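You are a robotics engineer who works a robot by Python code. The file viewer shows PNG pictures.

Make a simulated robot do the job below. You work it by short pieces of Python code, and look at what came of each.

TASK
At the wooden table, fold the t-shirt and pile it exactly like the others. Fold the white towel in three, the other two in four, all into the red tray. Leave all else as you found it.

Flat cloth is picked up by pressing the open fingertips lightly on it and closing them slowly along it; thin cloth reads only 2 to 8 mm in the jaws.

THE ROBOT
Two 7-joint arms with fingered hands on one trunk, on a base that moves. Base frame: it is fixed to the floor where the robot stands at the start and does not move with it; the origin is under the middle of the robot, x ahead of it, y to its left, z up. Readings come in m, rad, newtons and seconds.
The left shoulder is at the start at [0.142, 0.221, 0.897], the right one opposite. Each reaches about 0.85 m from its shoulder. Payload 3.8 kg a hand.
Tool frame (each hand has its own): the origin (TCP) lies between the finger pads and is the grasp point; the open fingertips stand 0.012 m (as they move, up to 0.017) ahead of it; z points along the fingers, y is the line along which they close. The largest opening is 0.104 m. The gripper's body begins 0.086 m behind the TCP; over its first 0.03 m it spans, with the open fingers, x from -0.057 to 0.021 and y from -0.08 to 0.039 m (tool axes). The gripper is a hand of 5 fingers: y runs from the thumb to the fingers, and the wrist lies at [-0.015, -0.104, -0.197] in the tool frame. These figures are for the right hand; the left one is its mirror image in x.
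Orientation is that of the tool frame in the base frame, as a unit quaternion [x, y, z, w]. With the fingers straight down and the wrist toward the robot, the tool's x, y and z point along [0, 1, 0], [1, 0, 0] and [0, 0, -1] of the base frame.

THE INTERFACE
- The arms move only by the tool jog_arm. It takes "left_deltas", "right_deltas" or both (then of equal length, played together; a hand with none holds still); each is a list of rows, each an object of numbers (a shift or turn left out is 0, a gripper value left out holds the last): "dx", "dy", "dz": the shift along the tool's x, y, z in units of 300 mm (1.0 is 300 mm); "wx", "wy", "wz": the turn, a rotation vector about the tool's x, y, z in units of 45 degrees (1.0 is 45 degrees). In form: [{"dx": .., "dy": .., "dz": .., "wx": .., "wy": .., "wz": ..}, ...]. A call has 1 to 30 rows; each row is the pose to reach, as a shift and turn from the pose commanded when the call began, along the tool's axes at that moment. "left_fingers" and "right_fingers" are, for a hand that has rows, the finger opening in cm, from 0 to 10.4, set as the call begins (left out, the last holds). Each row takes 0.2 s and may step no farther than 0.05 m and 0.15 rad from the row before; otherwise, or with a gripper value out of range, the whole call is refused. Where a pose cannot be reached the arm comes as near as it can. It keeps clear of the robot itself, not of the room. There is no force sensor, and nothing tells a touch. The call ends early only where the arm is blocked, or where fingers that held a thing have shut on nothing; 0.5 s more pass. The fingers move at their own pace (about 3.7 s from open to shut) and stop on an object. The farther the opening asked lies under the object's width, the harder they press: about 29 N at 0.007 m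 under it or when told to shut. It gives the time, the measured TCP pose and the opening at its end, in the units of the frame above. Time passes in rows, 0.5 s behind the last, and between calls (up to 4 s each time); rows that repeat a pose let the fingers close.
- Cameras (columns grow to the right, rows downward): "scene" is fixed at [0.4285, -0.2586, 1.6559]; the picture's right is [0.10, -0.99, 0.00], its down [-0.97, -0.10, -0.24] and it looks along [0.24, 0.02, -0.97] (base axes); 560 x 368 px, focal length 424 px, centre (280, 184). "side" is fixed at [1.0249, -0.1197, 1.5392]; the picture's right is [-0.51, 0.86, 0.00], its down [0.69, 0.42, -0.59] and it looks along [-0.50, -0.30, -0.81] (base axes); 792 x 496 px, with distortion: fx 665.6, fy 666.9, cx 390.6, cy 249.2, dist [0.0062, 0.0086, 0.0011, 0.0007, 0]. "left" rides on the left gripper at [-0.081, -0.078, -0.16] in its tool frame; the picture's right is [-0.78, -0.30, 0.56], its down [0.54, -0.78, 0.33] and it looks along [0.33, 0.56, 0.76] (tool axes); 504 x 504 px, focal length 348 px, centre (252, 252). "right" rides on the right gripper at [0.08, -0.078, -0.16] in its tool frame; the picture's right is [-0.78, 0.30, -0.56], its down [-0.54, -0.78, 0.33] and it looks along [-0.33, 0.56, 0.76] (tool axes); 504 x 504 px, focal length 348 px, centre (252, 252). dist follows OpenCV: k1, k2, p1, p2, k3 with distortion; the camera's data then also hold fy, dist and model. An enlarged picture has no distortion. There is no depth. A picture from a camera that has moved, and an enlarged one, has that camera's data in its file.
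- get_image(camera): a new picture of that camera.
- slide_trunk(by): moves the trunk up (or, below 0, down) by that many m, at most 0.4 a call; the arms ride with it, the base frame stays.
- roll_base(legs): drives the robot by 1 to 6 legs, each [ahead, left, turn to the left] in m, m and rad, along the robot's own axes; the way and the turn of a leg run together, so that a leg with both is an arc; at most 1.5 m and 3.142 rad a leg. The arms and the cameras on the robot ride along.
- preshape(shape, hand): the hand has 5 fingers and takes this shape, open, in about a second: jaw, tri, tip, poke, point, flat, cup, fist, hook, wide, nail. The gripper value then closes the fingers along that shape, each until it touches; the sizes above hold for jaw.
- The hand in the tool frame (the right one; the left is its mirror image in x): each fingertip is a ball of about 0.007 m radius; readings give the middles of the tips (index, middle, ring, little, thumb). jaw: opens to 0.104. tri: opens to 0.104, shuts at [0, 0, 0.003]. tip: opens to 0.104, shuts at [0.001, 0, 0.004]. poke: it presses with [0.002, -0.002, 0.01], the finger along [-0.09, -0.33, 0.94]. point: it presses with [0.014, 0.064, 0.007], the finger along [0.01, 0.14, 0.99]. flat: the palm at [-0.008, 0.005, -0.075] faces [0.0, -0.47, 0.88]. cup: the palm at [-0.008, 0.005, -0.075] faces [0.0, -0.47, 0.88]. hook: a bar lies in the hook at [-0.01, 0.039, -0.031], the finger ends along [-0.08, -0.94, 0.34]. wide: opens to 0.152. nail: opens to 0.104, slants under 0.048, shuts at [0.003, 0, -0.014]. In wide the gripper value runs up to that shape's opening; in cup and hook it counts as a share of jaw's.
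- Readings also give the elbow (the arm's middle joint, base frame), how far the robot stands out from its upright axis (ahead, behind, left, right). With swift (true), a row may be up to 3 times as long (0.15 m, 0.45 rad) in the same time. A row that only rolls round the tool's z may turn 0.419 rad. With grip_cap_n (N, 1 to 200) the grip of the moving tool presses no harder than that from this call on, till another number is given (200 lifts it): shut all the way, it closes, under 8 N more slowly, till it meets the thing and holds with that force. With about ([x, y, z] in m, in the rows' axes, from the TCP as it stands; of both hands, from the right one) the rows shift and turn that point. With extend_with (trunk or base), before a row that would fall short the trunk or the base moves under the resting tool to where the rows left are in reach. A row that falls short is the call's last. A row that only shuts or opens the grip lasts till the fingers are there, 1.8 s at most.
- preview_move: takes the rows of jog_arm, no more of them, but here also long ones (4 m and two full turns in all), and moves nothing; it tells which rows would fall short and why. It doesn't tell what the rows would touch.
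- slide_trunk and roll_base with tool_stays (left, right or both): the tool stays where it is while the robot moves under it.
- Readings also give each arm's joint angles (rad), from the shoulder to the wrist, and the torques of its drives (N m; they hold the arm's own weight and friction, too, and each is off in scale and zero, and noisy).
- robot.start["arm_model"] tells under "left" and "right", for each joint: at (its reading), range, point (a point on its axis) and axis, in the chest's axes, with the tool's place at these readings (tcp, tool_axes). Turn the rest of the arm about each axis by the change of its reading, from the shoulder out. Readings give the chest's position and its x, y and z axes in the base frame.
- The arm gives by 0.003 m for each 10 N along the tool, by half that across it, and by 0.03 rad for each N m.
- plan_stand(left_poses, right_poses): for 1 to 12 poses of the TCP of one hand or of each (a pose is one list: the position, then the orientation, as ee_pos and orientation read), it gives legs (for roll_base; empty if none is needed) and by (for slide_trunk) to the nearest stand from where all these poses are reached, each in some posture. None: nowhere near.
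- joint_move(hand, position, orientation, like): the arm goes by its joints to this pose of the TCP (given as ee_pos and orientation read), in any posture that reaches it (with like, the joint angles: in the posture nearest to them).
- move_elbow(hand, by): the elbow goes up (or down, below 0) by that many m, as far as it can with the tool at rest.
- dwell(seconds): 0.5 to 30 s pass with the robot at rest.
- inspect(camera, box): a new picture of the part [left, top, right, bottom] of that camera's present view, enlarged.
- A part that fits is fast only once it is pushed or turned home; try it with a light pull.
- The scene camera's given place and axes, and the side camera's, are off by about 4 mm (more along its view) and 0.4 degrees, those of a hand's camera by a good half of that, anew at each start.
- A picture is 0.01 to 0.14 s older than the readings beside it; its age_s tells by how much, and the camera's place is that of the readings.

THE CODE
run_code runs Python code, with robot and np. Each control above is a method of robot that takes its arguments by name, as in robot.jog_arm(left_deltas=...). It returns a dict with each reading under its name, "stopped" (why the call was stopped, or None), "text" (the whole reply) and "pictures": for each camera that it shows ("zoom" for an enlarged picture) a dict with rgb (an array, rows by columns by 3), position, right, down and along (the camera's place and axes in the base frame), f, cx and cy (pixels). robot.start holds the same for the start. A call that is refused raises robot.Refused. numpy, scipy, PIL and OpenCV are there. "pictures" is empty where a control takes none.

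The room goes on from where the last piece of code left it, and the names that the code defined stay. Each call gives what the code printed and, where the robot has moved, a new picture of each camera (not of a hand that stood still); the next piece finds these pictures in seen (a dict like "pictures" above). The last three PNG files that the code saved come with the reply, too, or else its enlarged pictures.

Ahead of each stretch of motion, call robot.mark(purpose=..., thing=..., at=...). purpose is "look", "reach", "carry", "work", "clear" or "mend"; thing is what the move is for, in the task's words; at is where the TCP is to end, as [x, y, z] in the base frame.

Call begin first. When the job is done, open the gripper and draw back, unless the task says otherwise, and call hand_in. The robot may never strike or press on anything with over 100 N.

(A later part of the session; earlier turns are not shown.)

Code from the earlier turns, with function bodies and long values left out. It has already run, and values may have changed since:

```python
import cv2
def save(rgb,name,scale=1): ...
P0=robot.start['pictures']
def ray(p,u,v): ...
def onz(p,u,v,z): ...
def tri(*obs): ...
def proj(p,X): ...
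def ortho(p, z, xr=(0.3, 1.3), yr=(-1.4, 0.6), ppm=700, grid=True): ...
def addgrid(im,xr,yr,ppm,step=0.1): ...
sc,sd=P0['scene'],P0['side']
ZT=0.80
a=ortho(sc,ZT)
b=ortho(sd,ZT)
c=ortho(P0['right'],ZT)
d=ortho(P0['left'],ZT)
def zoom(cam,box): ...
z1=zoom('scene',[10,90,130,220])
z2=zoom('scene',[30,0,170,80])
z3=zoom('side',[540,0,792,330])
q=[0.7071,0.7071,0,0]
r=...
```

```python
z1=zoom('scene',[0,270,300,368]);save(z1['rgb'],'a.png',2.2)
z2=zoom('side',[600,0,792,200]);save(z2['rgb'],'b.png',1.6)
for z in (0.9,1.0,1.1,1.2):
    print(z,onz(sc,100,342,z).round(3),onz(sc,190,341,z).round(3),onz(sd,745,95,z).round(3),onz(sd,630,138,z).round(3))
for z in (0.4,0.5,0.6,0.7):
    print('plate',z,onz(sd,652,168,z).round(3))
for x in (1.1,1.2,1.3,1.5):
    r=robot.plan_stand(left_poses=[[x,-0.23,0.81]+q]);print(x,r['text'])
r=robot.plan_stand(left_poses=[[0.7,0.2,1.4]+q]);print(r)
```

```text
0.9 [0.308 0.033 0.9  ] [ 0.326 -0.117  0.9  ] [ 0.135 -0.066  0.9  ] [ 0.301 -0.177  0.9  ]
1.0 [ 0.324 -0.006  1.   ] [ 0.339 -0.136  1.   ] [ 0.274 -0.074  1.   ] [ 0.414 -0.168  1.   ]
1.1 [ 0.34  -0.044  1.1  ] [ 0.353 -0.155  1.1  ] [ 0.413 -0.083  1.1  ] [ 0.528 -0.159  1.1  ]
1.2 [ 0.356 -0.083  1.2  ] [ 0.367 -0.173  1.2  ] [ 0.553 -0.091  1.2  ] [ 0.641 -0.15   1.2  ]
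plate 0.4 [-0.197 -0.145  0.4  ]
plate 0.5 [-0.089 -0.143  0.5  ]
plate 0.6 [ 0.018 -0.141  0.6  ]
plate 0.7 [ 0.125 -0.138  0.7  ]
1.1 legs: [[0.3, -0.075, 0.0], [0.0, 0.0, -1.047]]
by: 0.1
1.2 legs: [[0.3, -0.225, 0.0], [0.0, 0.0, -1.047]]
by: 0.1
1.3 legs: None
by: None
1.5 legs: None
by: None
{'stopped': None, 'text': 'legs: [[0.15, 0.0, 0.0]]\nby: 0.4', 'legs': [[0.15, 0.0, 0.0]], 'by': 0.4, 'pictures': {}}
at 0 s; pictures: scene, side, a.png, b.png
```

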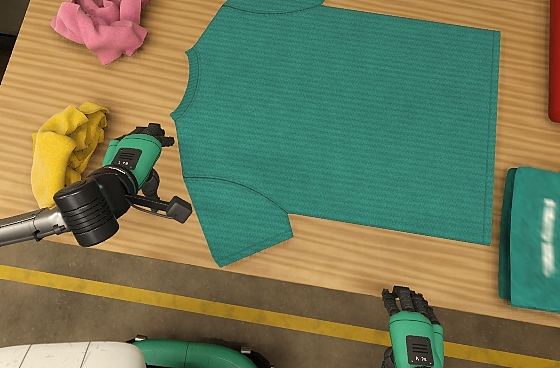

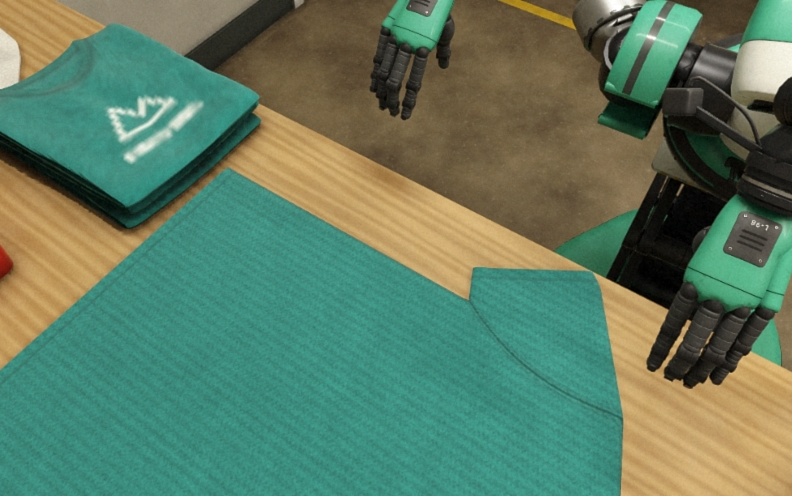

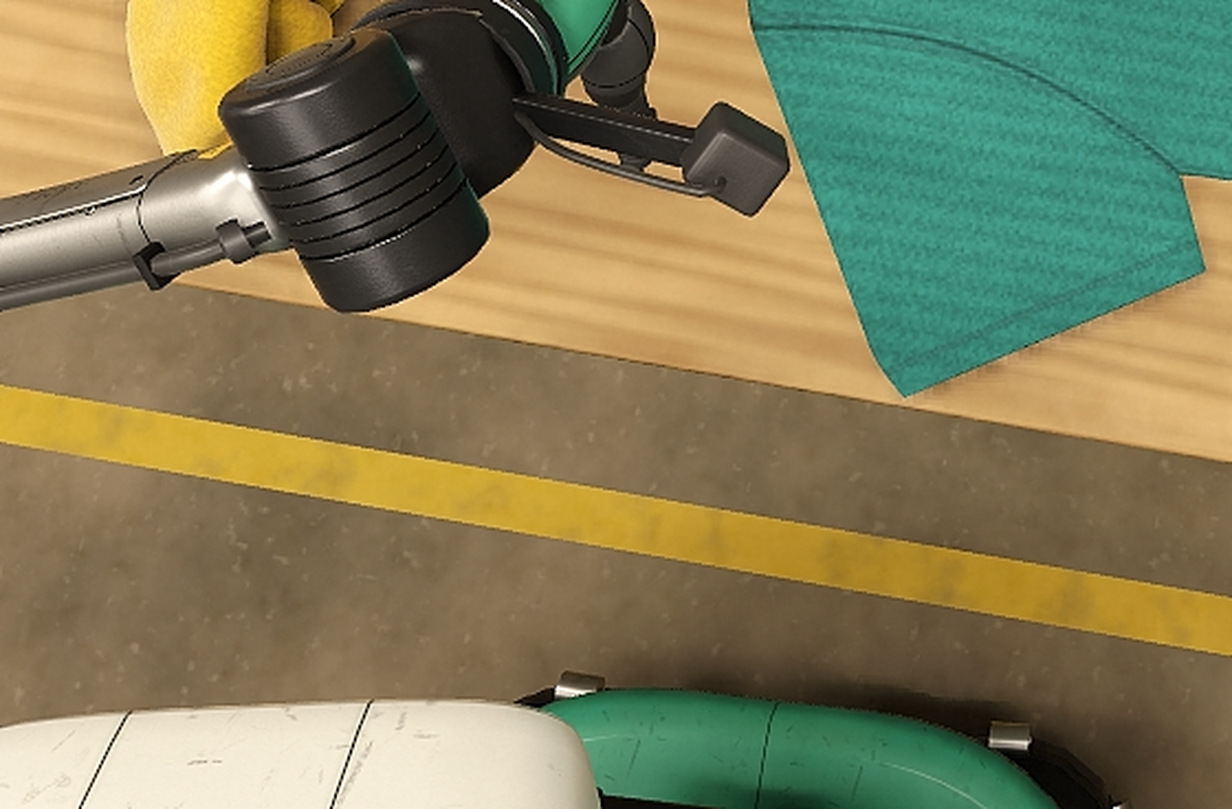

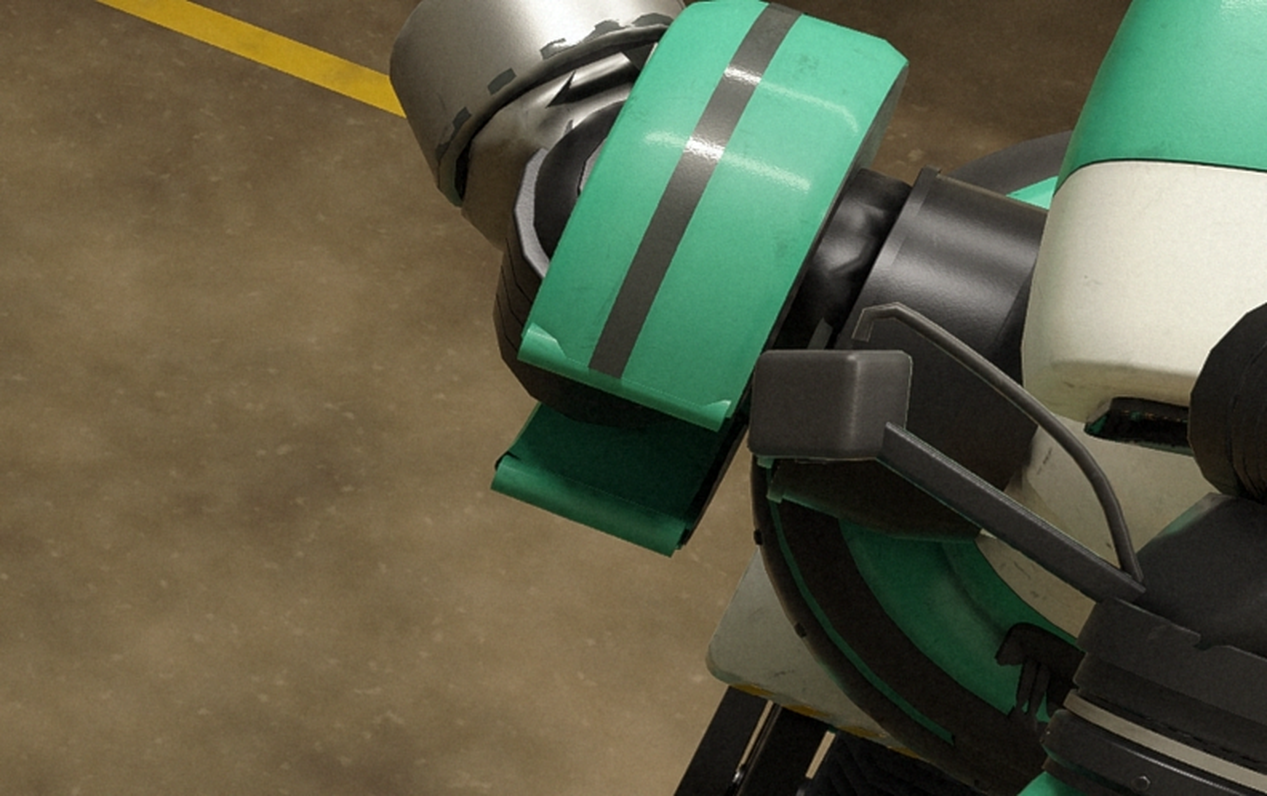

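```python
helper=r'''
import numpy as np, cv2
from scipy.spatial.transform import Rotation as Rot, Slerp
from scipy.optimize import least_squares
from scipy.interpolate import PchipInterpolator, CubicSpline
AM=robot.start['arm_model']
def rodr(a,t):
    K=np.array([[0,-a[2],a[1]],[a[2],0,-a[0]],[-a[1],a[0],0]]);return np.eye(3)+np.sin(t)*K+(1-np.cos(t))*K@K
ARM={}
for h in ('left','right'):
    m=AM[h];ax=np.array(m['axis']);ax/=np.linalg.norm(ax,axis=1)[:,None]
    ARM[h]=dict(at=np.array(m['at']),ax=ax,pt=np.array(m['point']),tcp=np.array(m['tcp']),R=np.array(m['tool_axes']).T,rng=np.array(m['range']))
def fk(h,q,full=False):
    A=ARM[h];R=np.eye(3);t=np.zeros(3);pts=[];axs=[]
    for i in range(7):
        pts.append(R@A['pt'][i]+t);axs.append(R@A['ax'][i])
        Ri=rodr(A['ax'][i],q[i]-A['at'][i]);t=t+R@(A['pt'][i]-Ri@A['pt'][i]);R=R@Ri
    p=R@A['tcp']+t;Rt=R@A['R']
    return (p,Rt,np.array(pts),np.array(axs)) if full else (p,Rt)
def ik(h,p,R,q0,it=60,center=0.02):
    q=np.array(q0,float);rng=ARM[h]['rng'];mid=rng.mean(1);half=(rng[:,1]-rng[:,0])/2
    for k in range(it):
        pp,RR,pts,axs=fk(h,q,True)
        e=np.r_[p-pp,0.3*Rot.from_matrix(R@RR.T).as_rotvec()]
        J=np.vstack([np.cross(axs,pp-pts).T,0.3*axs.T])
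        s=(q-mid)/half;w=1/(1+30*s**10)
        Jw=J*w;Ji=(Jw.T@np.linalg.inv(Jw@J.T+1e-4*np.eye(6)))
        dq=Ji@e
        if k<it-6: dq+=(np.eye(7)-Ji@J)@(-0.3*s**5)*center*10
        n=np.abs(dq).max()
        if n>0.3:dq*=0.3/n
        q=np.clip(q+dq,rng[:,0]+.01,rng[:,1]-.01)
    pp,RR,pts,axs=fk(h,q,True)
    return q,np.linalg.norm(p-pp),np.linalg.norm(Rot.from_matrix(R@RR.T).as_rotvec()),pts
'''
open('helper1.py','w').write(helper);exec(helper)
s=robot.start
C0=np.array(s['chest position']);CR0=np.array(s['chest axes']).T
for h in ('left','right'):
    p,R=fk(h,s[h+'_joint angles']);print(h,(C0+CR0@p).round(4),Rot.from_matrix(CR0@R).as_quat().round(3))
# table edge and shirt outline
e1=onz(sc,60,237.5,ZT);e2=onz(sc,500,319,ZT)
zz=zoom('scene',[400,140,560,330]);save(zz['rgb'],'a.png',2)
print('wall',onz(sd,186,55,0.1),onz(sd,280,0,0.1),onz(sd,215,70,0),onz(sd,295,8,0))
print('yellow line',onz(sc,0,270,0),onz(sc,540,362,0))
print('table foot',onz(P0['right'],300,470,0.03),onz(P0['right'],345,425,0.03))
zz=zoom('right',[270,370,440,504]);save(zz['rgb'],'b.png',1.5)
```

```text
left [ 0.5917 -0.0483  0.9774] [0.708 0.706 0.001 0.002]
right [ 0.379  -0.4487  0.9344] [0.706 0.708 0.003 0.001]
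wall [-0.21404443 -1.67062301  0.1       ] [-0.6331315  -1.58611531  0.1       ] [-0.28924747 -1.63430494  0.        ] [-0.73580121 -1.60669829  0.        ]
yellow line [0.38119749 0.8143542  0.        ] [ 0.26535266 -1.22861689  0.        ]
table foot [ 0.43950126 -1.28948693  0.03      ] [ 0.64909317 -1.4688843   0.03      ]
at 0 s; pictures: a.png, b.png
```

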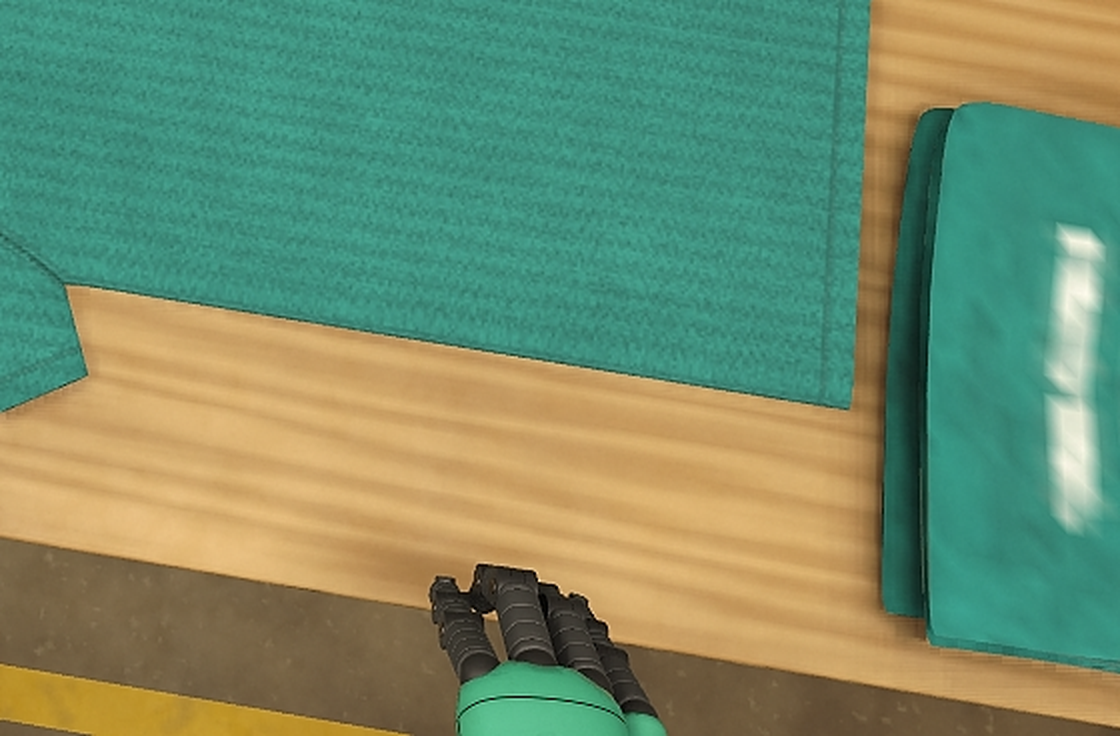

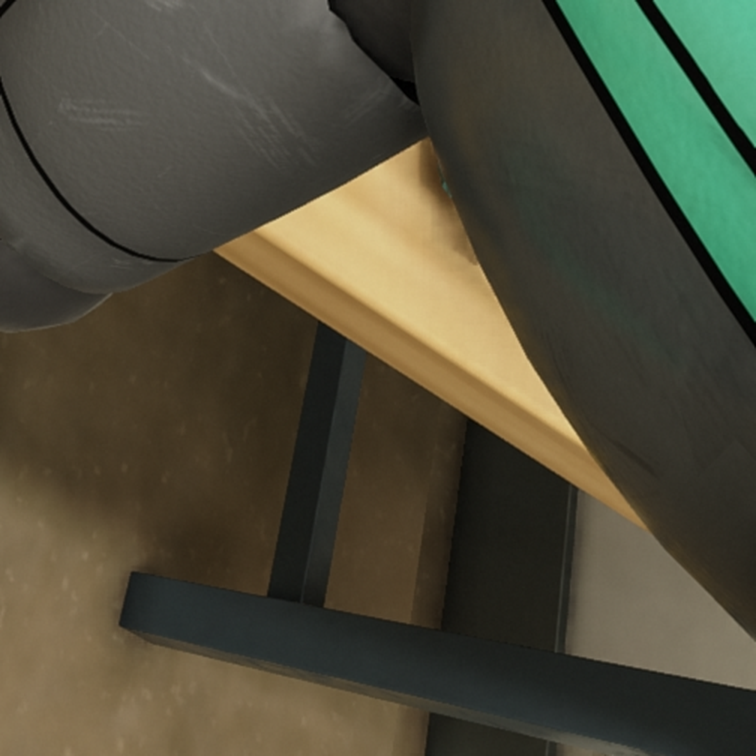

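```python
robot.mark(purpose='reach',thing='t-shirt',at=[0.50,-0.2,0.83])
r=robot.slide_trunk(by=0.2);print(r['text'])
```

```text
time: 3.0
left_ee_pos: [0.5927, -0.0489, 1.1744]
left_orientation: [0.709, 0.705, 0.001, 0.003]
left_width: 0.1037
left_shape: jaw
left_fingertips: [[-0.0063, 0.0585, 0.0031], [0.0111, 0.0588, 0.0034], [0.0278, 0.06, -0.0013], [0.0428, 0.0572, -0.0193], [-0.0007, -0.0589, 0.0013]]
left_joint angles: [1.847, 0.024, -0.995, 1.147, 0.852, -1.785, 0.88]
left_joint torques: [17.85, -2.33, 7.42, 1.6, -0.35, 0.46, 0.2]
left_elbow: [0.34, 0.2037, 1.195]
right_ee_pos: [0.3803, -0.4493, 1.1322]
right_orientation: [0.706, 0.708, 0.003, -0.001]
right_width: 0.1037
right_shape: jaw
right_fingertips: [[0.0059, 0.0577, 0.0028], [-0.0115, 0.0588, 0.0045], [-0.0282, 0.059, -0.0004], [-0.0438, 0.0565, -0.019], [-0.0002, -0.0587, 0.0017]]
right_joint angles: [1.258, 1.997, -0.658, 2.025, 1.861, -1.271, 0.182]
right_joint torques: [2.76, 4.14, 5.57, -2.45, 0.03, 0.48, -0.08]
right_elbow: [-0.0308, -0.494, 1.209]
trunk travel left (down, up): [-0.22, 0.236]
robot x, y, heading: [-0.0003, 0.0014, -0.001]
stands out: [0.67, 0.32, 0.29, 0.56]
chest position: [0.0134, -0.0001, 1.1471]
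chest axes: [[0.9891, 0.0002, -0.1476], [-0.0001, 1.0, 0.0003], [0.1476, -0.0002, 0.9891]]
at 3 s; pictures: scene, right, left, side
```

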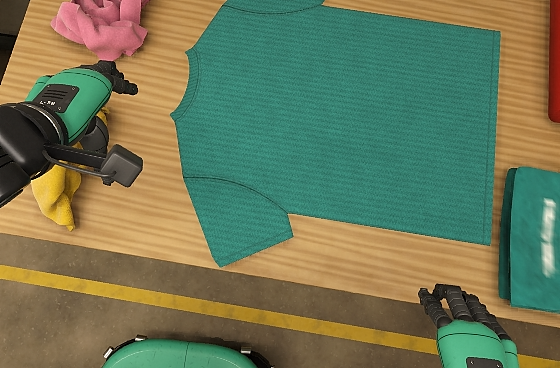

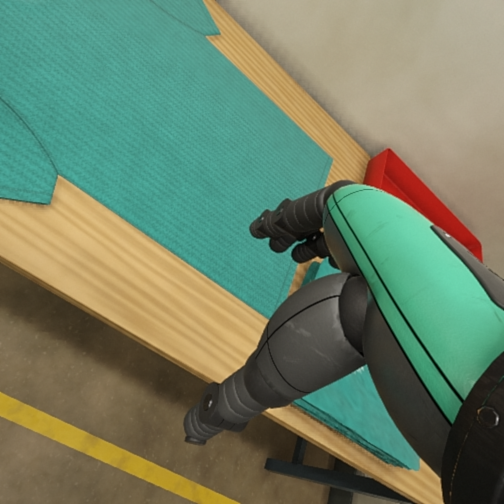

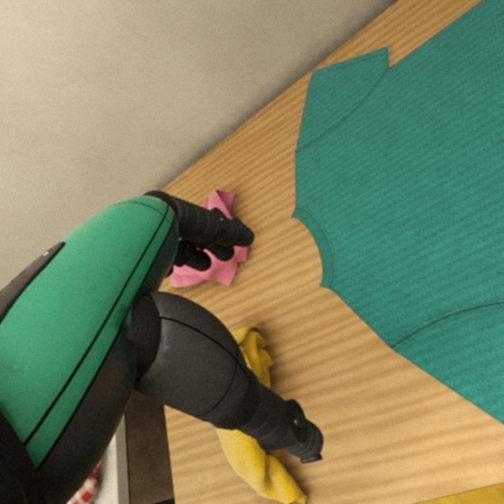

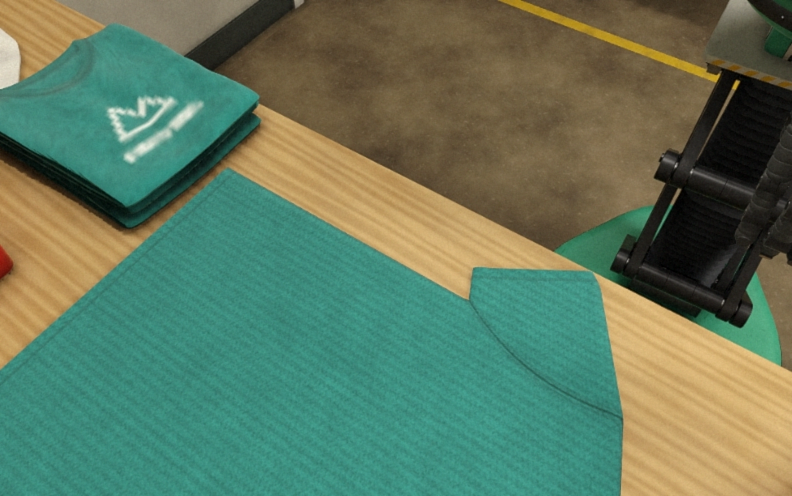

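```python
P1=dict(seen)
def ony(p,u,v,y):
    o,d=ray(p,u,v);return (o+d*(y-o[1])/d[1]).round(3)
for uv in [(660,165),(615,262),(707,60),(706,68)]:
    print(uv,[ony(P1['side'],*uv,y) for y in(-0.12,-0.14,-0.16)])
print('base front',onz(P1['scene'],190,341,0.15),onz(P1['scene'],190,341,0.25))
save(P1['left']['rgb'],'a.png',2.5);save(P1['right']['rgb'],'b.png',2.5)
zz=zoom('scene',[0,120,140,240]);save(zz['rgb'],'c.png',1.5)
```

```text
(660, 165) [array([ 0.995, -0.12 ,  1.512]), array([-0.977, -0.14 , -0.3  ]), array([-2.95 , -0.16 , -2.112])]
(615, 262) [array([ 0.989, -0.12 ,  1.495]), array([-1.424, -0.14 , -1.483]), array([-3.836, -0.16 , -4.461])]
(707, 60) [array([ 1.004, -0.12 ,  1.525]), array([-0.409, -0.14 ,  0.565]), array([-1.821, -0.16 , -0.396])]
(706, 68) [array([ 0.996, -0.12 ,  1.519]), array([-0.941, -0.14 ,  0.175]), array([-2.877, -0.16 , -1.169])]
base front [0.22379318 0.02316522 0.15      ] [0.23738683 0.00445447 0.25      ]
at 3 s; pictures: a.png, b.png, c.png
```

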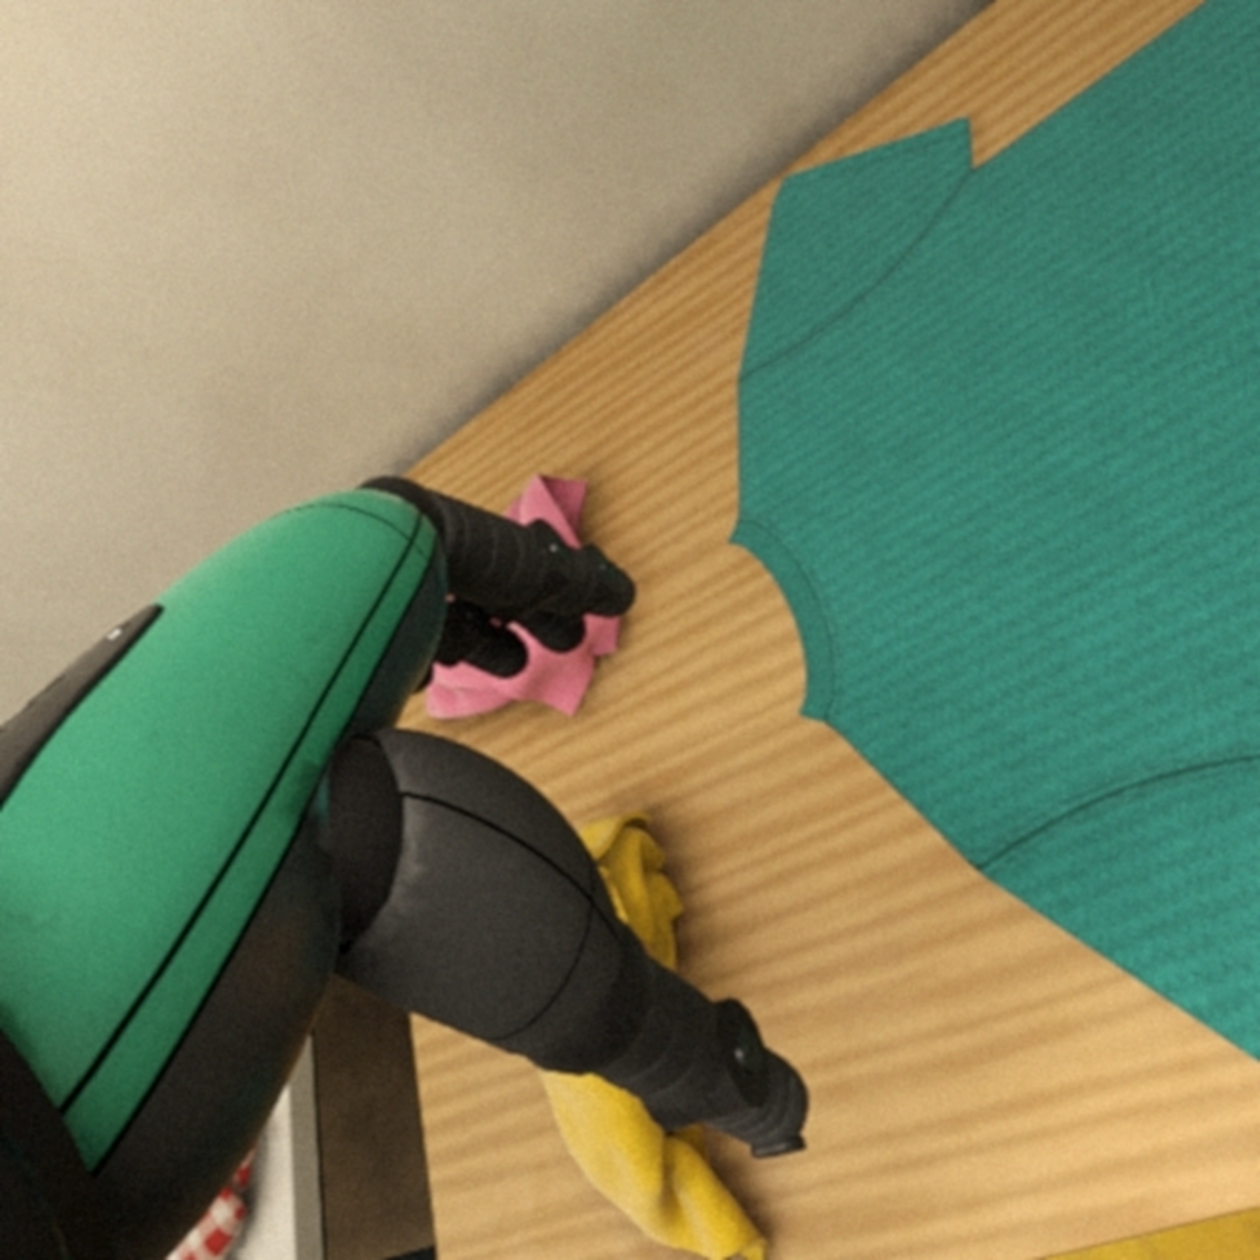

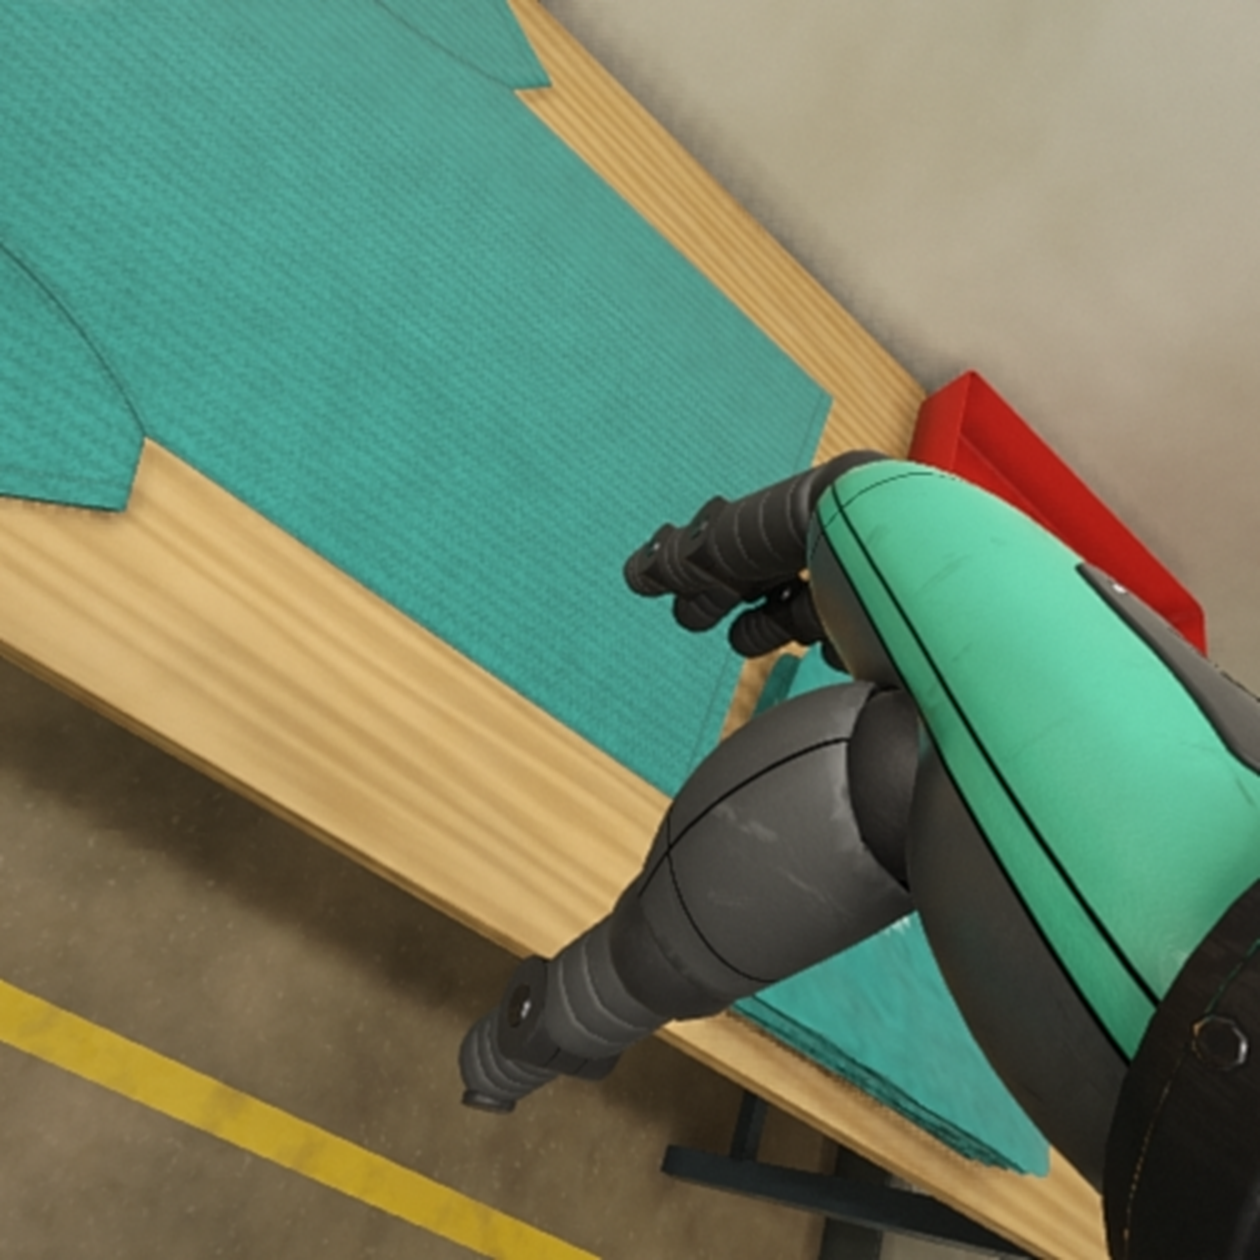

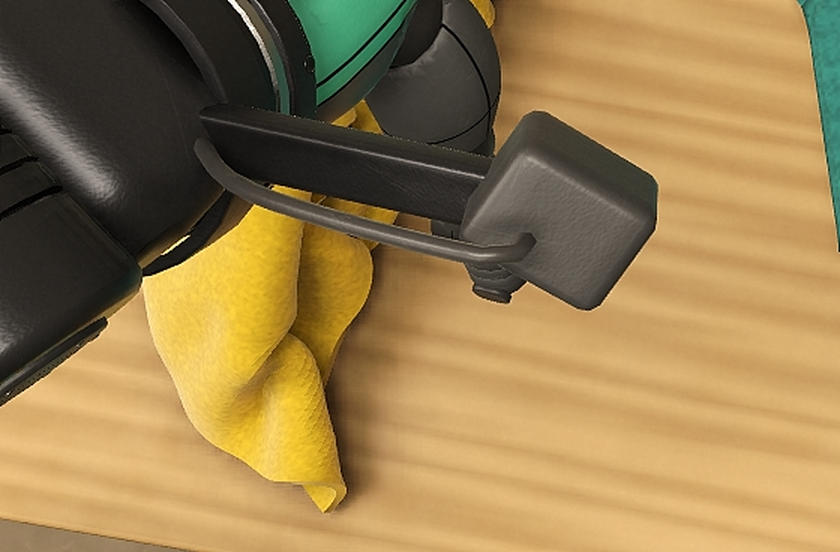

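```python
R0,R1,L0,L1=P0['right'],P1['right'],P0['left'],P1['left']
OBS={'A':[('scene',sc,490.8,245.2),('side',sd,228,168)],
'B':[('scene',sc,288,213.2),('side',sd,469.5,299.5),('right',R0,84,69),('right',R1,58,174.8)],
'C':[('scene',sc,293.6,236.8),('side',sd,473,267.5),('right',R0,75,107),('right',R1,50,205)],
'D':[('scene',sc,220.8,267.2),('side',sd,593,271.5)],
'E':[('scene',sc,183.6,177.2),('side',sd,623,418.5),('left',L0,341,324),('left',L1,391,347)],
'F':[('scene',sc,500.4,31.6),('right',R0,400,109),('right',R1,333,160)],
'G':[('scene',sc,170,115.2),('left',L0,256,247),('left',L1,320.5,285.5)],
'H':[('scene',sc,184.8,52.4),('left',L0,229,162),('left',L1,291.5,216.5)],
'I':[('scene',sc,322,5.2),('right',R1,206,36),('left',L1,389.5,67)],
'J':[('right',R1,220.5,34.5),('left',L1,387.5,47)],
'K':[('left',L1,313,71.5)],
'L':[('scene',sc,222.8,5.2),('left',L0,240,88),('left',L1,295.5,152)]}
CAMS=['scene','side','left','right']
def adj(p,c):
    M=np.array([p['right'],p['down'],p['along']]).T
    o=dict(p);o['position']=np.array(p['position'])+M@c[:3];M=M@Rot.from_rotvec(c[3:]).as_matrix()
    o['right'],o['down'],o['along']=M.T;return o
names=list(OBS)
def res(x):
    z=x[0];cs=x[1:25].reshape(4,6);pts=x[25:].reshape(-1,2);r=[]
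    for n,P in zip(names,pts):
        for c,p,u,v in OBS[n]:
            uu,vv=proj(adj(p,cs[CAMS.index(c)]),[P[0],P[1],z]);sg=0.6 if c in('scene','side') else 1.2
            r+=[(uu-u)/sg,(vv-v)/sg]
    for i,c in enumerate(CAMS):
        k=1 if i<2 else 0.7
        r+=list(cs[i,:3]/(np.array([.004,.004,.007])*k))+list(cs[i,3:]/(0.007*k))
    return np.array(r,float)
x0=np.r_[0.8,np.zeros(24),np.concatenate([onz(OBS[n][0][1],*OBS[n][0][2:],0.8)[:2] for n in names])]
so=least_squares(res,x0);x=so.x
print('z',x[0],'rms',np.sqrt((so.fun**2).mean()));print(x[1:25].reshape(4,6).round(4))
CAL={c:x[1:25].reshape(4,6)[i] for i,c in enumerate(CAMS)}
SP={n:P for n,P in zip(names,x[25:].reshape(-1,2))}
TH=-0.052
for n,P in SP.items():
    print(n,P.round(4),(Rot.from_euler('z',-TH).apply([*P,0])[:2]).round(4))
print(np.arctan2(*(SP['B']-SP['A'])),np.arctan2(*(SP['I']-SP['F'])),np.arctan2(*(SP['F']-SP['A'])[::-1]))
```

```text
z 0.8023375998196064 rms 0.5940327911667068
[[ 0.0024  0.0008 -0.0083  0.0028  0.0021 -0.0027]
 [ 0.0025 -0.001   0.0023  0.0003  0.0025  0.0001]
 [-0.0034 -0.0021  0.0071 -0.0082 -0.0025  0.0042]
 [-0.0004  0.0034  0.0027 -0.0044  0.002   0.0003]]
A [ 0.5572 -0.6782] [ 0.5917 -0.6483]
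B [ 0.5778 -0.263 ] [ 0.5907 -0.2326]
C [ 0.5312 -0.2811] [ 0.5451 -0.2531]
D [ 0.4546 -0.1415] [ 0.4613 -0.1176]
E [ 0.63   -0.0386] [ 0.6311 -0.0058]
F [ 1.0507 -0.7059] [ 1.086  -0.6504]
G [0.7656 0.0143] [0.7639 0.0541]
H [0.9209 0.0056] [0.9194 0.0535]
I [ 1.0768 -0.2922] [ 1.0905 -0.2359]
J [ 1.125  -0.3142] [ 1.1398 -0.2553]
K [ 1.2179 -0.1851] [ 1.2259 -0.1215]
L [ 1.0506 -0.0622] [ 1.0525 -0.0075]
0.04959137510351472 0.06294611421211255 -0.056220418311889044
at 3 s; pictures: none, as the robot has not moved
```

```python
helper2=r'''
RT=Rot.from_euler('z',TH).as_matrix()   # table axes -> base
def T2B(p): return RT@np.asarray(p,float)
def B2T(p): return RT.T@np.asarray(p,float)
def cal(p,c):
    "calibrated camera, expressed in table axes"
    o=adj(p,CAL[c])
    for k in('position','right','down','along'): o[k]=B2T(o[k])
    o['cam']=c
    return o
def pic(c): return cal(robot.get_image(camera=c)['pictures'][c],c)
def zm(c,box): return cal(zoom(c,box),c)
def zmT(c,ur,vr,z=0.80,p=None):
    p=p or pic(c)
    cs=np.array([[a,b,z] for a in ur for b in vr]);u,v=proj(p,cs);H,W=p['rgb'].shape[:2]
    return zm(c,[max(0,u.min()),max(0,v.min()),min(W,u.max()),min(H,v.max())])
RD=np.array([[0,1,0],[1,0,0],[0,0,-1.]]).T   # fingers down, wrist toward robot
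def ori(yaw=0,pitch=0,roll=0):
    "yaw about z (deg); pitch>0: fingers point toward tool y (away from wrist); roll>0: fingers point to the left"
    return Rot.from_euler('z',yaw,degrees=True).as_matrix()@Rot.from_euler('y',-pitch,degrees=True).as_matrix()@Rot.from_euler('x',roll,degrees=True).as_matrix()@RD
def chest_at(bu,bv,hd,lift):
    pitch=max(0,0.493-1.725*(lift-0.02));L=0.283
    x=-0.0283+L*np.sin(pitch);z=0.8672+(lift-0.22)+L*np.cos(pitch)
    Rz=Rot.from_euler('z',hd,degrees=True).as_matrix()
    return np.array([bu,bv,0])+Rz@[x,0,z],Rz@Rot.from_euler('y',pitch).as_matrix()
def check(h,stand,poses,q0=None,verbose=True):
    c,CR=chest_at(*stand);q=np.array(q0 if q0 is not None else [1.0,0.9,-0.7,1.6,1.2,-1.3,0.3]);out=[]
    for p,R in poses:
        q,ep,er,pts=ik(h,CR.T@(np.array(p)-c),CR.T@R,q);rng=ARM[h]['rng']
        mg=np.minimum(q-rng[:,0],rng[:,1]-q)
        out.append((ep,er,mg.min()))
        if verbose:print(h,np.round(p,2),'err %.3f %.2f'%(ep,er),'q',q.round(2),'margin %.2f j%d'%(mg.min(),mg.argmin()+1),'elbow',(c+CR@pts[3]).round(2))
    return out
'''
open('helper2.py','w').write(helper2);exec(helper2)
print(chest_at(0,0,0,0.02)[0],chest_at(0,0,0,0.22)[0])
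S=pic('scene');D=pic('side')
print('pile',tri((S,518.4,167.2),(D,127.5,206.5)),tri((S,510.8,306),(D,259.5,96)))
zz=zm('side',[0,0,300,260]);a=ortho(zz,0.845,(0.4,0.85),(-1.15,-0.55),1500)
b=ortho(zm('scene',[440,150,560,330]),0.845,(0.4,0.85),(-1.15,-0.55),1500)
save(np.hstack([a,b]),'a.png')
st=(0.12,-0.38,0,0.22)
check('left',st,[([0.51,-0.18,0.81],ori()),([0.36,-0.13,0.9],ori()),([0.5,-0.13,1.0],ori()),([0.69,-0.13,0.82],ori(0,-25))]);
check('right',st,[([0.61,-0.63,0.81],ori()),([0.45,-0.58,0.86],ori()),([0.6,-0.58,0.82],ori(0,-25))]);
```

```text
[0.10563563 0.         0.91649951] [0.01343126 0.         1.14710624]
pile (array([ 0.7476, -0.674 ,  0.8505]), [0.0002, 0.0002]) (array([ 0.4775, -0.6718,  0.8458]), [0.0026, 0.0026])
left [ 0.51 -0.18  0.81] err 0.000 0.00 q [ 0.48  1.24 -0.83  2.45  0.41 -1.24  1.19] margin 0.07 j4 elbow [0.23 0.11 1.04]
left [ 0.36 -0.13  0.9 ] err 0.264 0.42 q [ 1.25  2.56 -1.57  2.5   0.95 -0.58  0.72] margin 0.01 j2 elbow [-0.03  0.03  1.24]
left [ 0.5  -0.13  1.  ] err 0.030 0.06 q [ 0.5   1.95 -0.17  2.5   1.37 -1.01  1.08] margin 0.01 j4 elbow [0.16 0.11 1.25]
left [ 0.69 -0.13  0.82] err 0.000 0.00 q [-1.08  2.52  0.7   1.37  1.91 -0.84  0.57] margin 0.05 j2 elbow [ 0.41 -0.    1.2 ]
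right [ 0.61 -0.63  0.81] err 0.000 0.00 q [ 0.63  1.15 -0.78  2.1   0.62 -1.11  0.91] margin 0.42 j4 elbow [ 0.26 -0.86  1.03]
right [ 0.45 -0.58  0.86] err 0.110 0.24 q [ 0.5   1.57 -0.8   2.5   0.51 -1.22  1.38] margin 0.01 j4 elbow [ 0.2  -0.89  1.13]
right [ 0.6  -0.58  0.82] err 0.000 0.00 q [ 1.17  0.93 -1.18  1.82  1.09 -1.44  0.84] margin 0.56 j6 elbow [ 0.35 -0.82  1.05]
at 3 s; pictures: a.png
```

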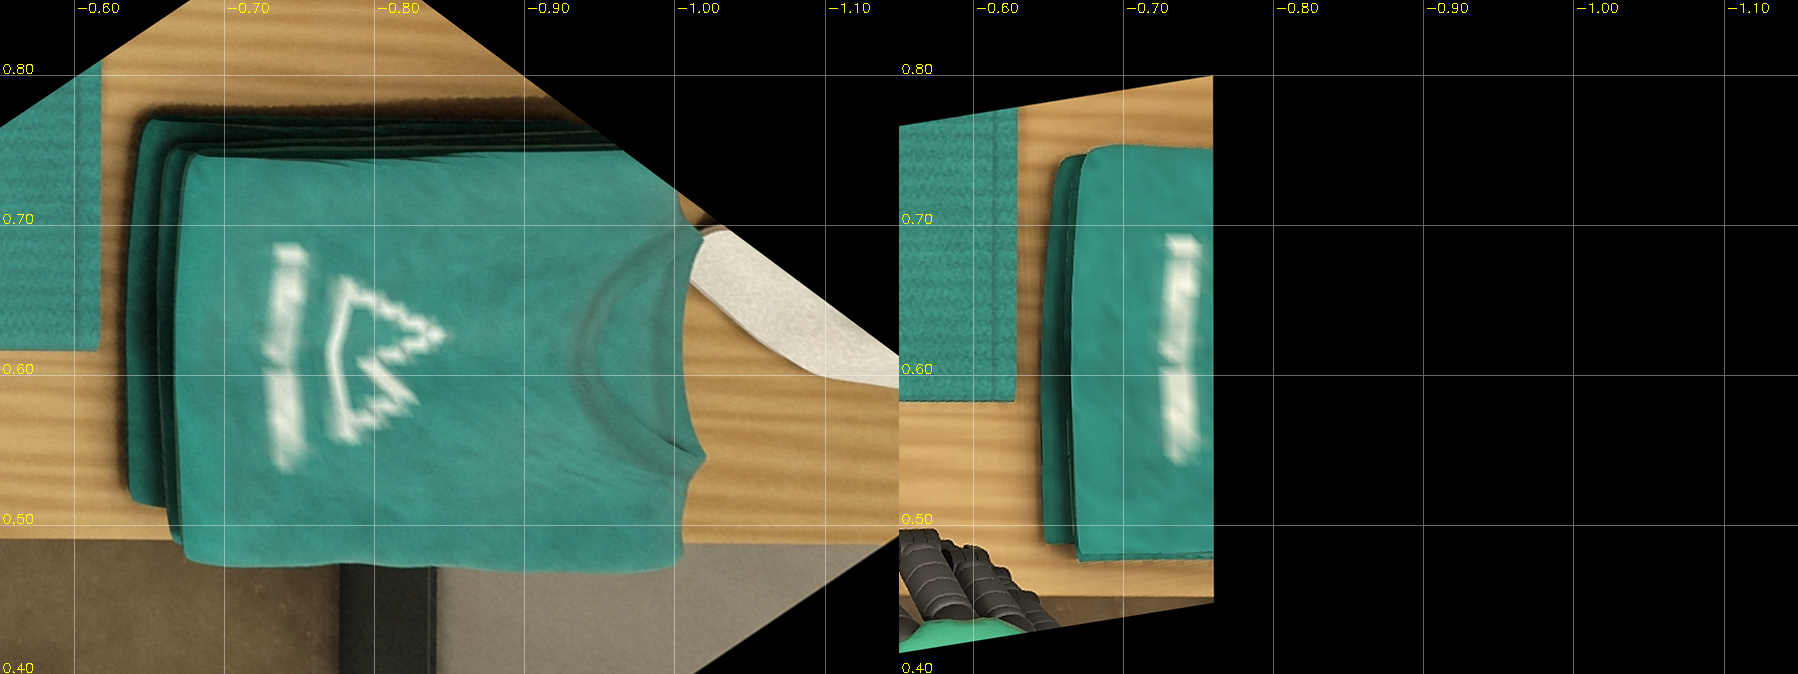

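```python
helper3=r'''
HN=('left','right')
CMD={};LAST={}
def meas(h,r=None):
    r=r or LAST
    return B2T(r[h+'_ee_pos']),RT.T@Rot.from_quat(r[h+'_orientation']).as_matrix()
def basepose():
    x,y,a=LAST['robot x, y, heading'];p=B2T([x,y,0]);return p[0],p[1],np.degrees(a-TH)
def took(r,sync=HN):
    LAST.update({k:v for k,v in r.items() if k!='pictures'})
    for h in sync: CMD[h]=meas(h)
def ypr(R):
    a=Rot.from_matrix(R@RD.T).as_euler('ZYX',degrees=True);return np.array([a[0],-a[1],a[2]])
def status(full=False):
    print('t',LAST['time'],'stopped',LAST['stopped'],'base',np.round(basepose(),3),'lift',LAST['trunk travel left (down, up)'])
    for h in HN:
        p,R=meas(h);print(' ',h,p.round(4),'ypr',ypr(R).round(1),'w',LAST[h+'_width'],'q',np.round(LAST[h+'_joint angles'],2),'elb',B2T(LAST[h+'_elbow']).round(2))
        if full:print('    tips',LAST[h+'_fingertips'],'tq',LAST[h+'_joint torques'])
def mark(purpose,thing,at): robot.mark(purpose=purpose,thing=thing,at=[float(a) for a in T2B(at).round(3)])
def mkpath(paths,step=0.04,astep=0.12,nmin=2,ease=True):
    "paths: {hand:[(p,R),...]} the same number of waypoints; returns per-hand pose lists"
    hs=list(paths);W={h:[CMD[h]]+[(np.array(p,float),R) for p,R in paths[h]] for h in hs};m=len(W[hs[0]])
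    d=np.array([max(max(np.linalg.norm(W[h][i+1][0]-W[h][i][0])/step,Rot.from_matrix(W[h][i+1][1]@W[h][i][1].T).magnitude()/astep,1e-3) for h in hs) for i in range(m-1)])
    s=np.r_[0,np.cumsum(d)];F={}
    for h in hs:
        P=np.array([w[0] for w in W[h]]);F[h]=(PchipInterpolator(s,P),Slerp(s,Rot.from_matrix([w[1] for w in W[h]])))
    ss=np.linspace(0,s[-1],400);c=np.zeros(399)
    for h in hs:
        R=F[h][1](ss);c=np.maximum(c,np.maximum(np.linalg.norm(np.diff(F[h][0](ss),axis=0),axis=1)/step,(R[1:]*R[:-1].inv()).magnitude()/astep))
    cs=np.r_[0,np.cumsum(c+1e-9)];n=max(nmin,int(np.ceil(cs[-1]+(1.2 if ease else 0))))
    w=np.ones(n)
    if ease and n>=3: w[0]=0.5;w[-1]=0.35
    if ease and n>=6: w[-2]=0.75;w[0]=0.7
    t=np.interp(np.cumsum(w)/w.sum()*cs[-1],cs,ss);t=np.clip(t,0,s[-1]);t[-1]=s[-1]
    return {h:[(F[h][0](a),F[h][1](a).as_matrix()) for a in t] for h in hs}
def torows(h,poses):
    p0,R0_=CMD[h];rows=[]
    for p,R in poses:
        d=R0_.T@(p-p0)/0.3;w=Rot.from_matrix(R0_.T@R).as_rotvec()/(np.pi/4)
        rows.append(dict(dx=float(d[0]),dy=float(d[1]),dz=float(d[2]),wx=float(w[0]),wy=float(w[1]),wz=float(w[2])))
    return rows
def play(ps,lf=None,rf=None,press=False,preview=False,**kw):
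    n=len(next(iter(ps.values())));k=0
    nch=int(np.ceil(n/30));sz=int(np.ceil(n/nch))
    while k<n:
        a={h+'_deltas':torows(h,ps[h][k:k+sz]) for h in ps}
        if preview:
            a={h+'_deltas':torows(h,ps[h][(n-1)%nch::nch]) for h in ps}
            r=robot.preview_move(**a);print('preview',n,'rows:',r['text']);return r
        if lf is not None and k==0:a['left_fingers']=lf
        if rf is not None and k==0:a['right_fingers']=rf
        r=robot.jog_arm(**a,**kw);took(r,sync=())
        for h in ps: CMD[h]=ps[h][min(k+sz,n)-1]
        k+=sz
        if r['stopped']:
            print('STOPPED',r['stopped']);took(r,sync=tuple(ps));return r
    for h in ps:
        p,R=meas(h);e=p-CMD[h][0];ea=Rot.from_matrix(R@CMD[h][1].T).magnitude()
        if np.linalg.norm(e)>0.004 or ea>0.03 or press: print('  off',h,e.round(4),round(ea,3))
        if not press: CMD[h]=(p,R)
    t=r['text'].split('\n')
    for l in t:
        if ':' not in l or 'short' in l: print('  >>',l)
    return r
def go(L=None,R=None,lf=None,rf=None,step=0.04,astep=0.12,nmin=2,hold=0,press=False,preview=False,ease=True,**kw):
    paths={h:w for h,w in zip(HN,(L,R)) if w is not None}
    ps=mkpath(paths,step,astep,nmin,ease)
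    for h in ps: ps[h]+= [ps[h][-1]]*hold
    return play(ps,lf,rf,press,preview,**kw)
def roll_to(u,v,hd=0,via=(),**kw):
    cu,cv,ch=basepose();legs=[]
    for a,b,c in list(via)+[(u,v,hd)]:
        t=np.radians(c-ch);d=Rot.from_euler('z',-(np.radians(ch)+t/2)).apply([a-cu,b-cv,0])
        k=1 if abs(t)<1e-4 else (t/2)/np.sin(t/2)
        legs.append([float(d[0]*k),float(d[1]*k),float(t)]);cu,cv,ch=a,b,c
    r=robot.roll_base(legs=legs,**kw);took(r)
    if r['stopped']:print('STOPPED',r['stopped'])
    return r
def trunk(by,**kw):
    r=robot.slide_trunk(by=by,**kw);took(r)
    if r['stopped']:print('STOPPED',r['stopped'])
    return r
'''
open('helper3.py','w').write(helper3);exec(helper3)
took(r if 'time' in r else r);
st=(-0.05,-0.36,0,0.22)
check('left',st,[([0.535,-0.15,0.81],ori(10)),([0.42,-0.13,0.85],ori(10)),([0.335,-0.105,0.86],ori(10,-18)),([0.42,-0.105,0.95],ori(10,-18)),([0.5,-0.105,0.97],ori(0,-18)),([0.65,-0.105,0.82],ori(0,-15))]);
check('right',st,[([0.625,-0.615,0.81],ori(40)),([0.42,-0.57,0.85],ori(40)),([0.5,-0.57,0.88],ori(20,-10)),([0.57,-0.57,0.82],ori(0,-25))]);
print(LAST.keys())
```

```text
left [ 0.54 -0.15  0.81] err 0.000 0.00 q [ 0.92  0.79 -0.94  1.73  0.52 -1.27  0.98] margin 0.74 j6 elbow [0.17 0.05 0.99]
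left [ 0.42 -0.13  0.85] err 0.000 0.00 q [ 0.83  1.16 -0.93  2.24  0.6  -1.35  1.19] margin 0.28 j4 elbow [0.1  0.12 1.04]
left [ 0.34 -0.1   0.86] err 0.000 0.00 q [ 0.9   1.38 -0.93  2.33  1.05 -1.39  1.11] margin 0.18 j4 elbow [0.07 0.14 1.1 ]
left [ 0.42 -0.1   0.95] err 0.000 0.00 q [ 1.57  1.19 -1.32  2.02  1.29 -1.51  0.99] margin 0.49 j4 elbow [0.14 0.12 1.13]
left [ 0.5  -0.1   0.97] err 0.000 0.00 q [ 1.74  0.99 -1.47  1.65  1.39 -1.43  0.67] margin 0.57 j6 elbow [0.19 0.09 1.15]
left [ 0.65 -0.1   0.82] err 0.000 0.00 q [ 1.48  0.4  -1.37  0.62  1.27 -1.08  0.24] margin 0.59 j4 elbow [ 0.28 -0.05  1.08]
right [ 0.62 -0.62  0.81] err 0.000 0.00 q [ 1.12  0.57 -0.77  0.95  1.28 -1.06 -0.63] margin 0.91 j4 elbow [ 0.23 -0.72  1.01]
right [ 0.42 -0.57  0.85] err 0.000 0.00 q [ 0.66  1.19 -0.69  2.08  1.2  -0.97  0.03] margin 0.43 j4 elbow [ 0.09 -0.84  1.04]
right [ 0.5  -0.57  0.88] err 0.000 0.00 q [ 1.08  0.9  -0.91  1.76  1.06 -1.33  0.35] margin 0.68 j6 elbow [ 0.18 -0.79  1.04]
right [ 0.57 -0.57  0.82] err 0.000 0.00 q [ 1.33  0.53 -1.17  1.06  1.1  -1.39  0.47] margin 0.62 j6 elbow [ 0.25 -0.71  1.05]
dict_keys(['stopped', 'text', 'time', 'left_ee_pos', 'left_orientation', 'left_width', 'left_shape', 'left_fingertips', 'left_joint angles', 'left_joint torques', 'left_elbow', 'right_ee_pos', 'right_orientation', 'right_width', 'right_shape', 'right_fingertips', 'right_joint angles', 'right_joint torques', 'right_elbow', 'trunk travel left (down, up)', 'robot x, y, heading', 'stands out', 'chest position', 'chest axes'])
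at 3 s; pictures: none, as the robot has not moved
```

```python
mark('reach','t-shirt',[0.535,-0.15,0.83])
roll_to(-0.045,-0.365,0);status()
```

```text
t 6.4 stopped None base [-0.046 -0.362 -0.344] lift [-0.22, 0.236]
  left [ 0.5461 -0.4149  1.1766] ypr [-0.5  0.2 -0.1] w 0.1037 q [ 1.85  0.02 -0.99  1.14  0.86 -1.78  0.88] elb [ 0.3  -0.16  1.2 ]
  right [ 0.3322 -0.8148  1.1334] ypr [-0.   0.2  0.1] w 0.1037 q [ 1.26  2.   -0.65  2.03  1.86 -1.27  0.18] elb [-0.08 -0.86  1.21]
at 6 s; pictures: scene, right, left, side
```

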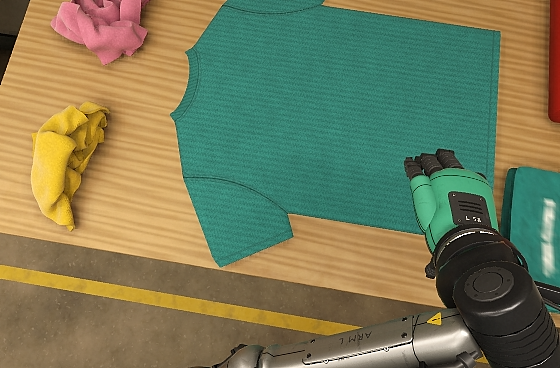

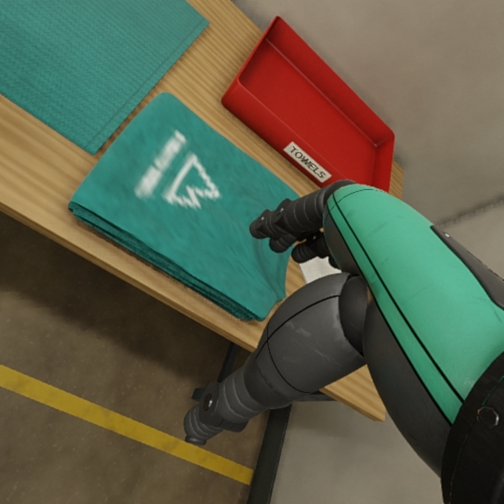

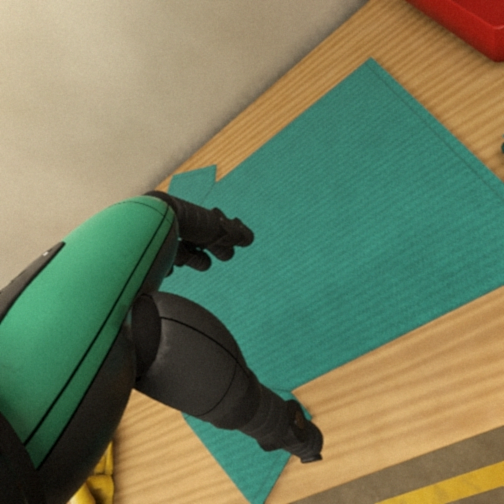

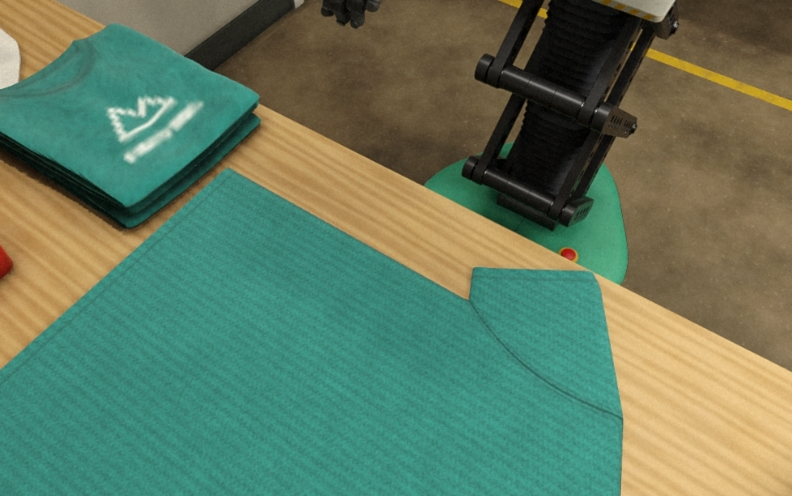

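```python
R2=cal(seen['right'],'right');R1c=cal(R1,'right');R0c=cal(R0,'right')
zz=zm('right',[200,0,420,220]);save(zz['rgb'],'a.png',2)
def shiftcam(p,bp):
    Rz=Rot.from_euler('z',-bp[2],degrees=True).as_matrix();o=dict(p)
    o['position']=Rz@(p['position']-[bp[0],bp[1],0])
    for k in('right','down','along'):o[k]=Rz@p[k]
    return o
Da=shiftcam(D,(0,0.0014,np.degrees(-0.001-TH)));Db=shiftcam(D,basepose())
print('lift upper pivot',tri((Da,664,165),(Db,484,69)),'lower',tri((Da,619,260),(Db,470,168)))
print('tray rim far-left',tri((R0c,380+ (625/756)*0,0),(R2,278,16)) if 0 else tri((R1c,389,148),(R2,278,16),(R0c,463,99)))
print('tray rim near-left',tri((R2,222,100),(R0c,464,189)))
for uv in [(278,16),(222,100),(394,133)]: print(uv,onz(R2,*uv,0.87).round(3))
print('table corner',onz(R2,385,418,0.8),onz(R2,405,168,0.8))
save(ortho(R2,0.87,(0.4,1.3),(-1.5,-0.5),900),'b.png')
```

```text
lift upper pivot (array([ 0.1276, -0.1207,  0.7202]), [0.0013, 0.0013]) lower (array([ 0.1307, -0.1191,  0.4506]), [0.0007, 0.0007])
tray rim far-left (array([ 1.2   , -0.7646,  0.8711]), [0.0008, 0.0008, 0.001])
tray rim near-left (array([ 0.8434, -0.7531,  0.865 ]), [0.0199, 0.0199])
(278, 16) [ 1.201 -0.765  0.87 ]
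(222, 100) [ 0.806 -0.76   0.87 ]
(394, 133) [ 1.201 -1.211  0.87 ]
table corner [ 0.45862702 -1.35179668  0.8       ] [ 1.24032295 -1.35833105  0.8       ]
at 6 s; pictures: a.png, b.png
```

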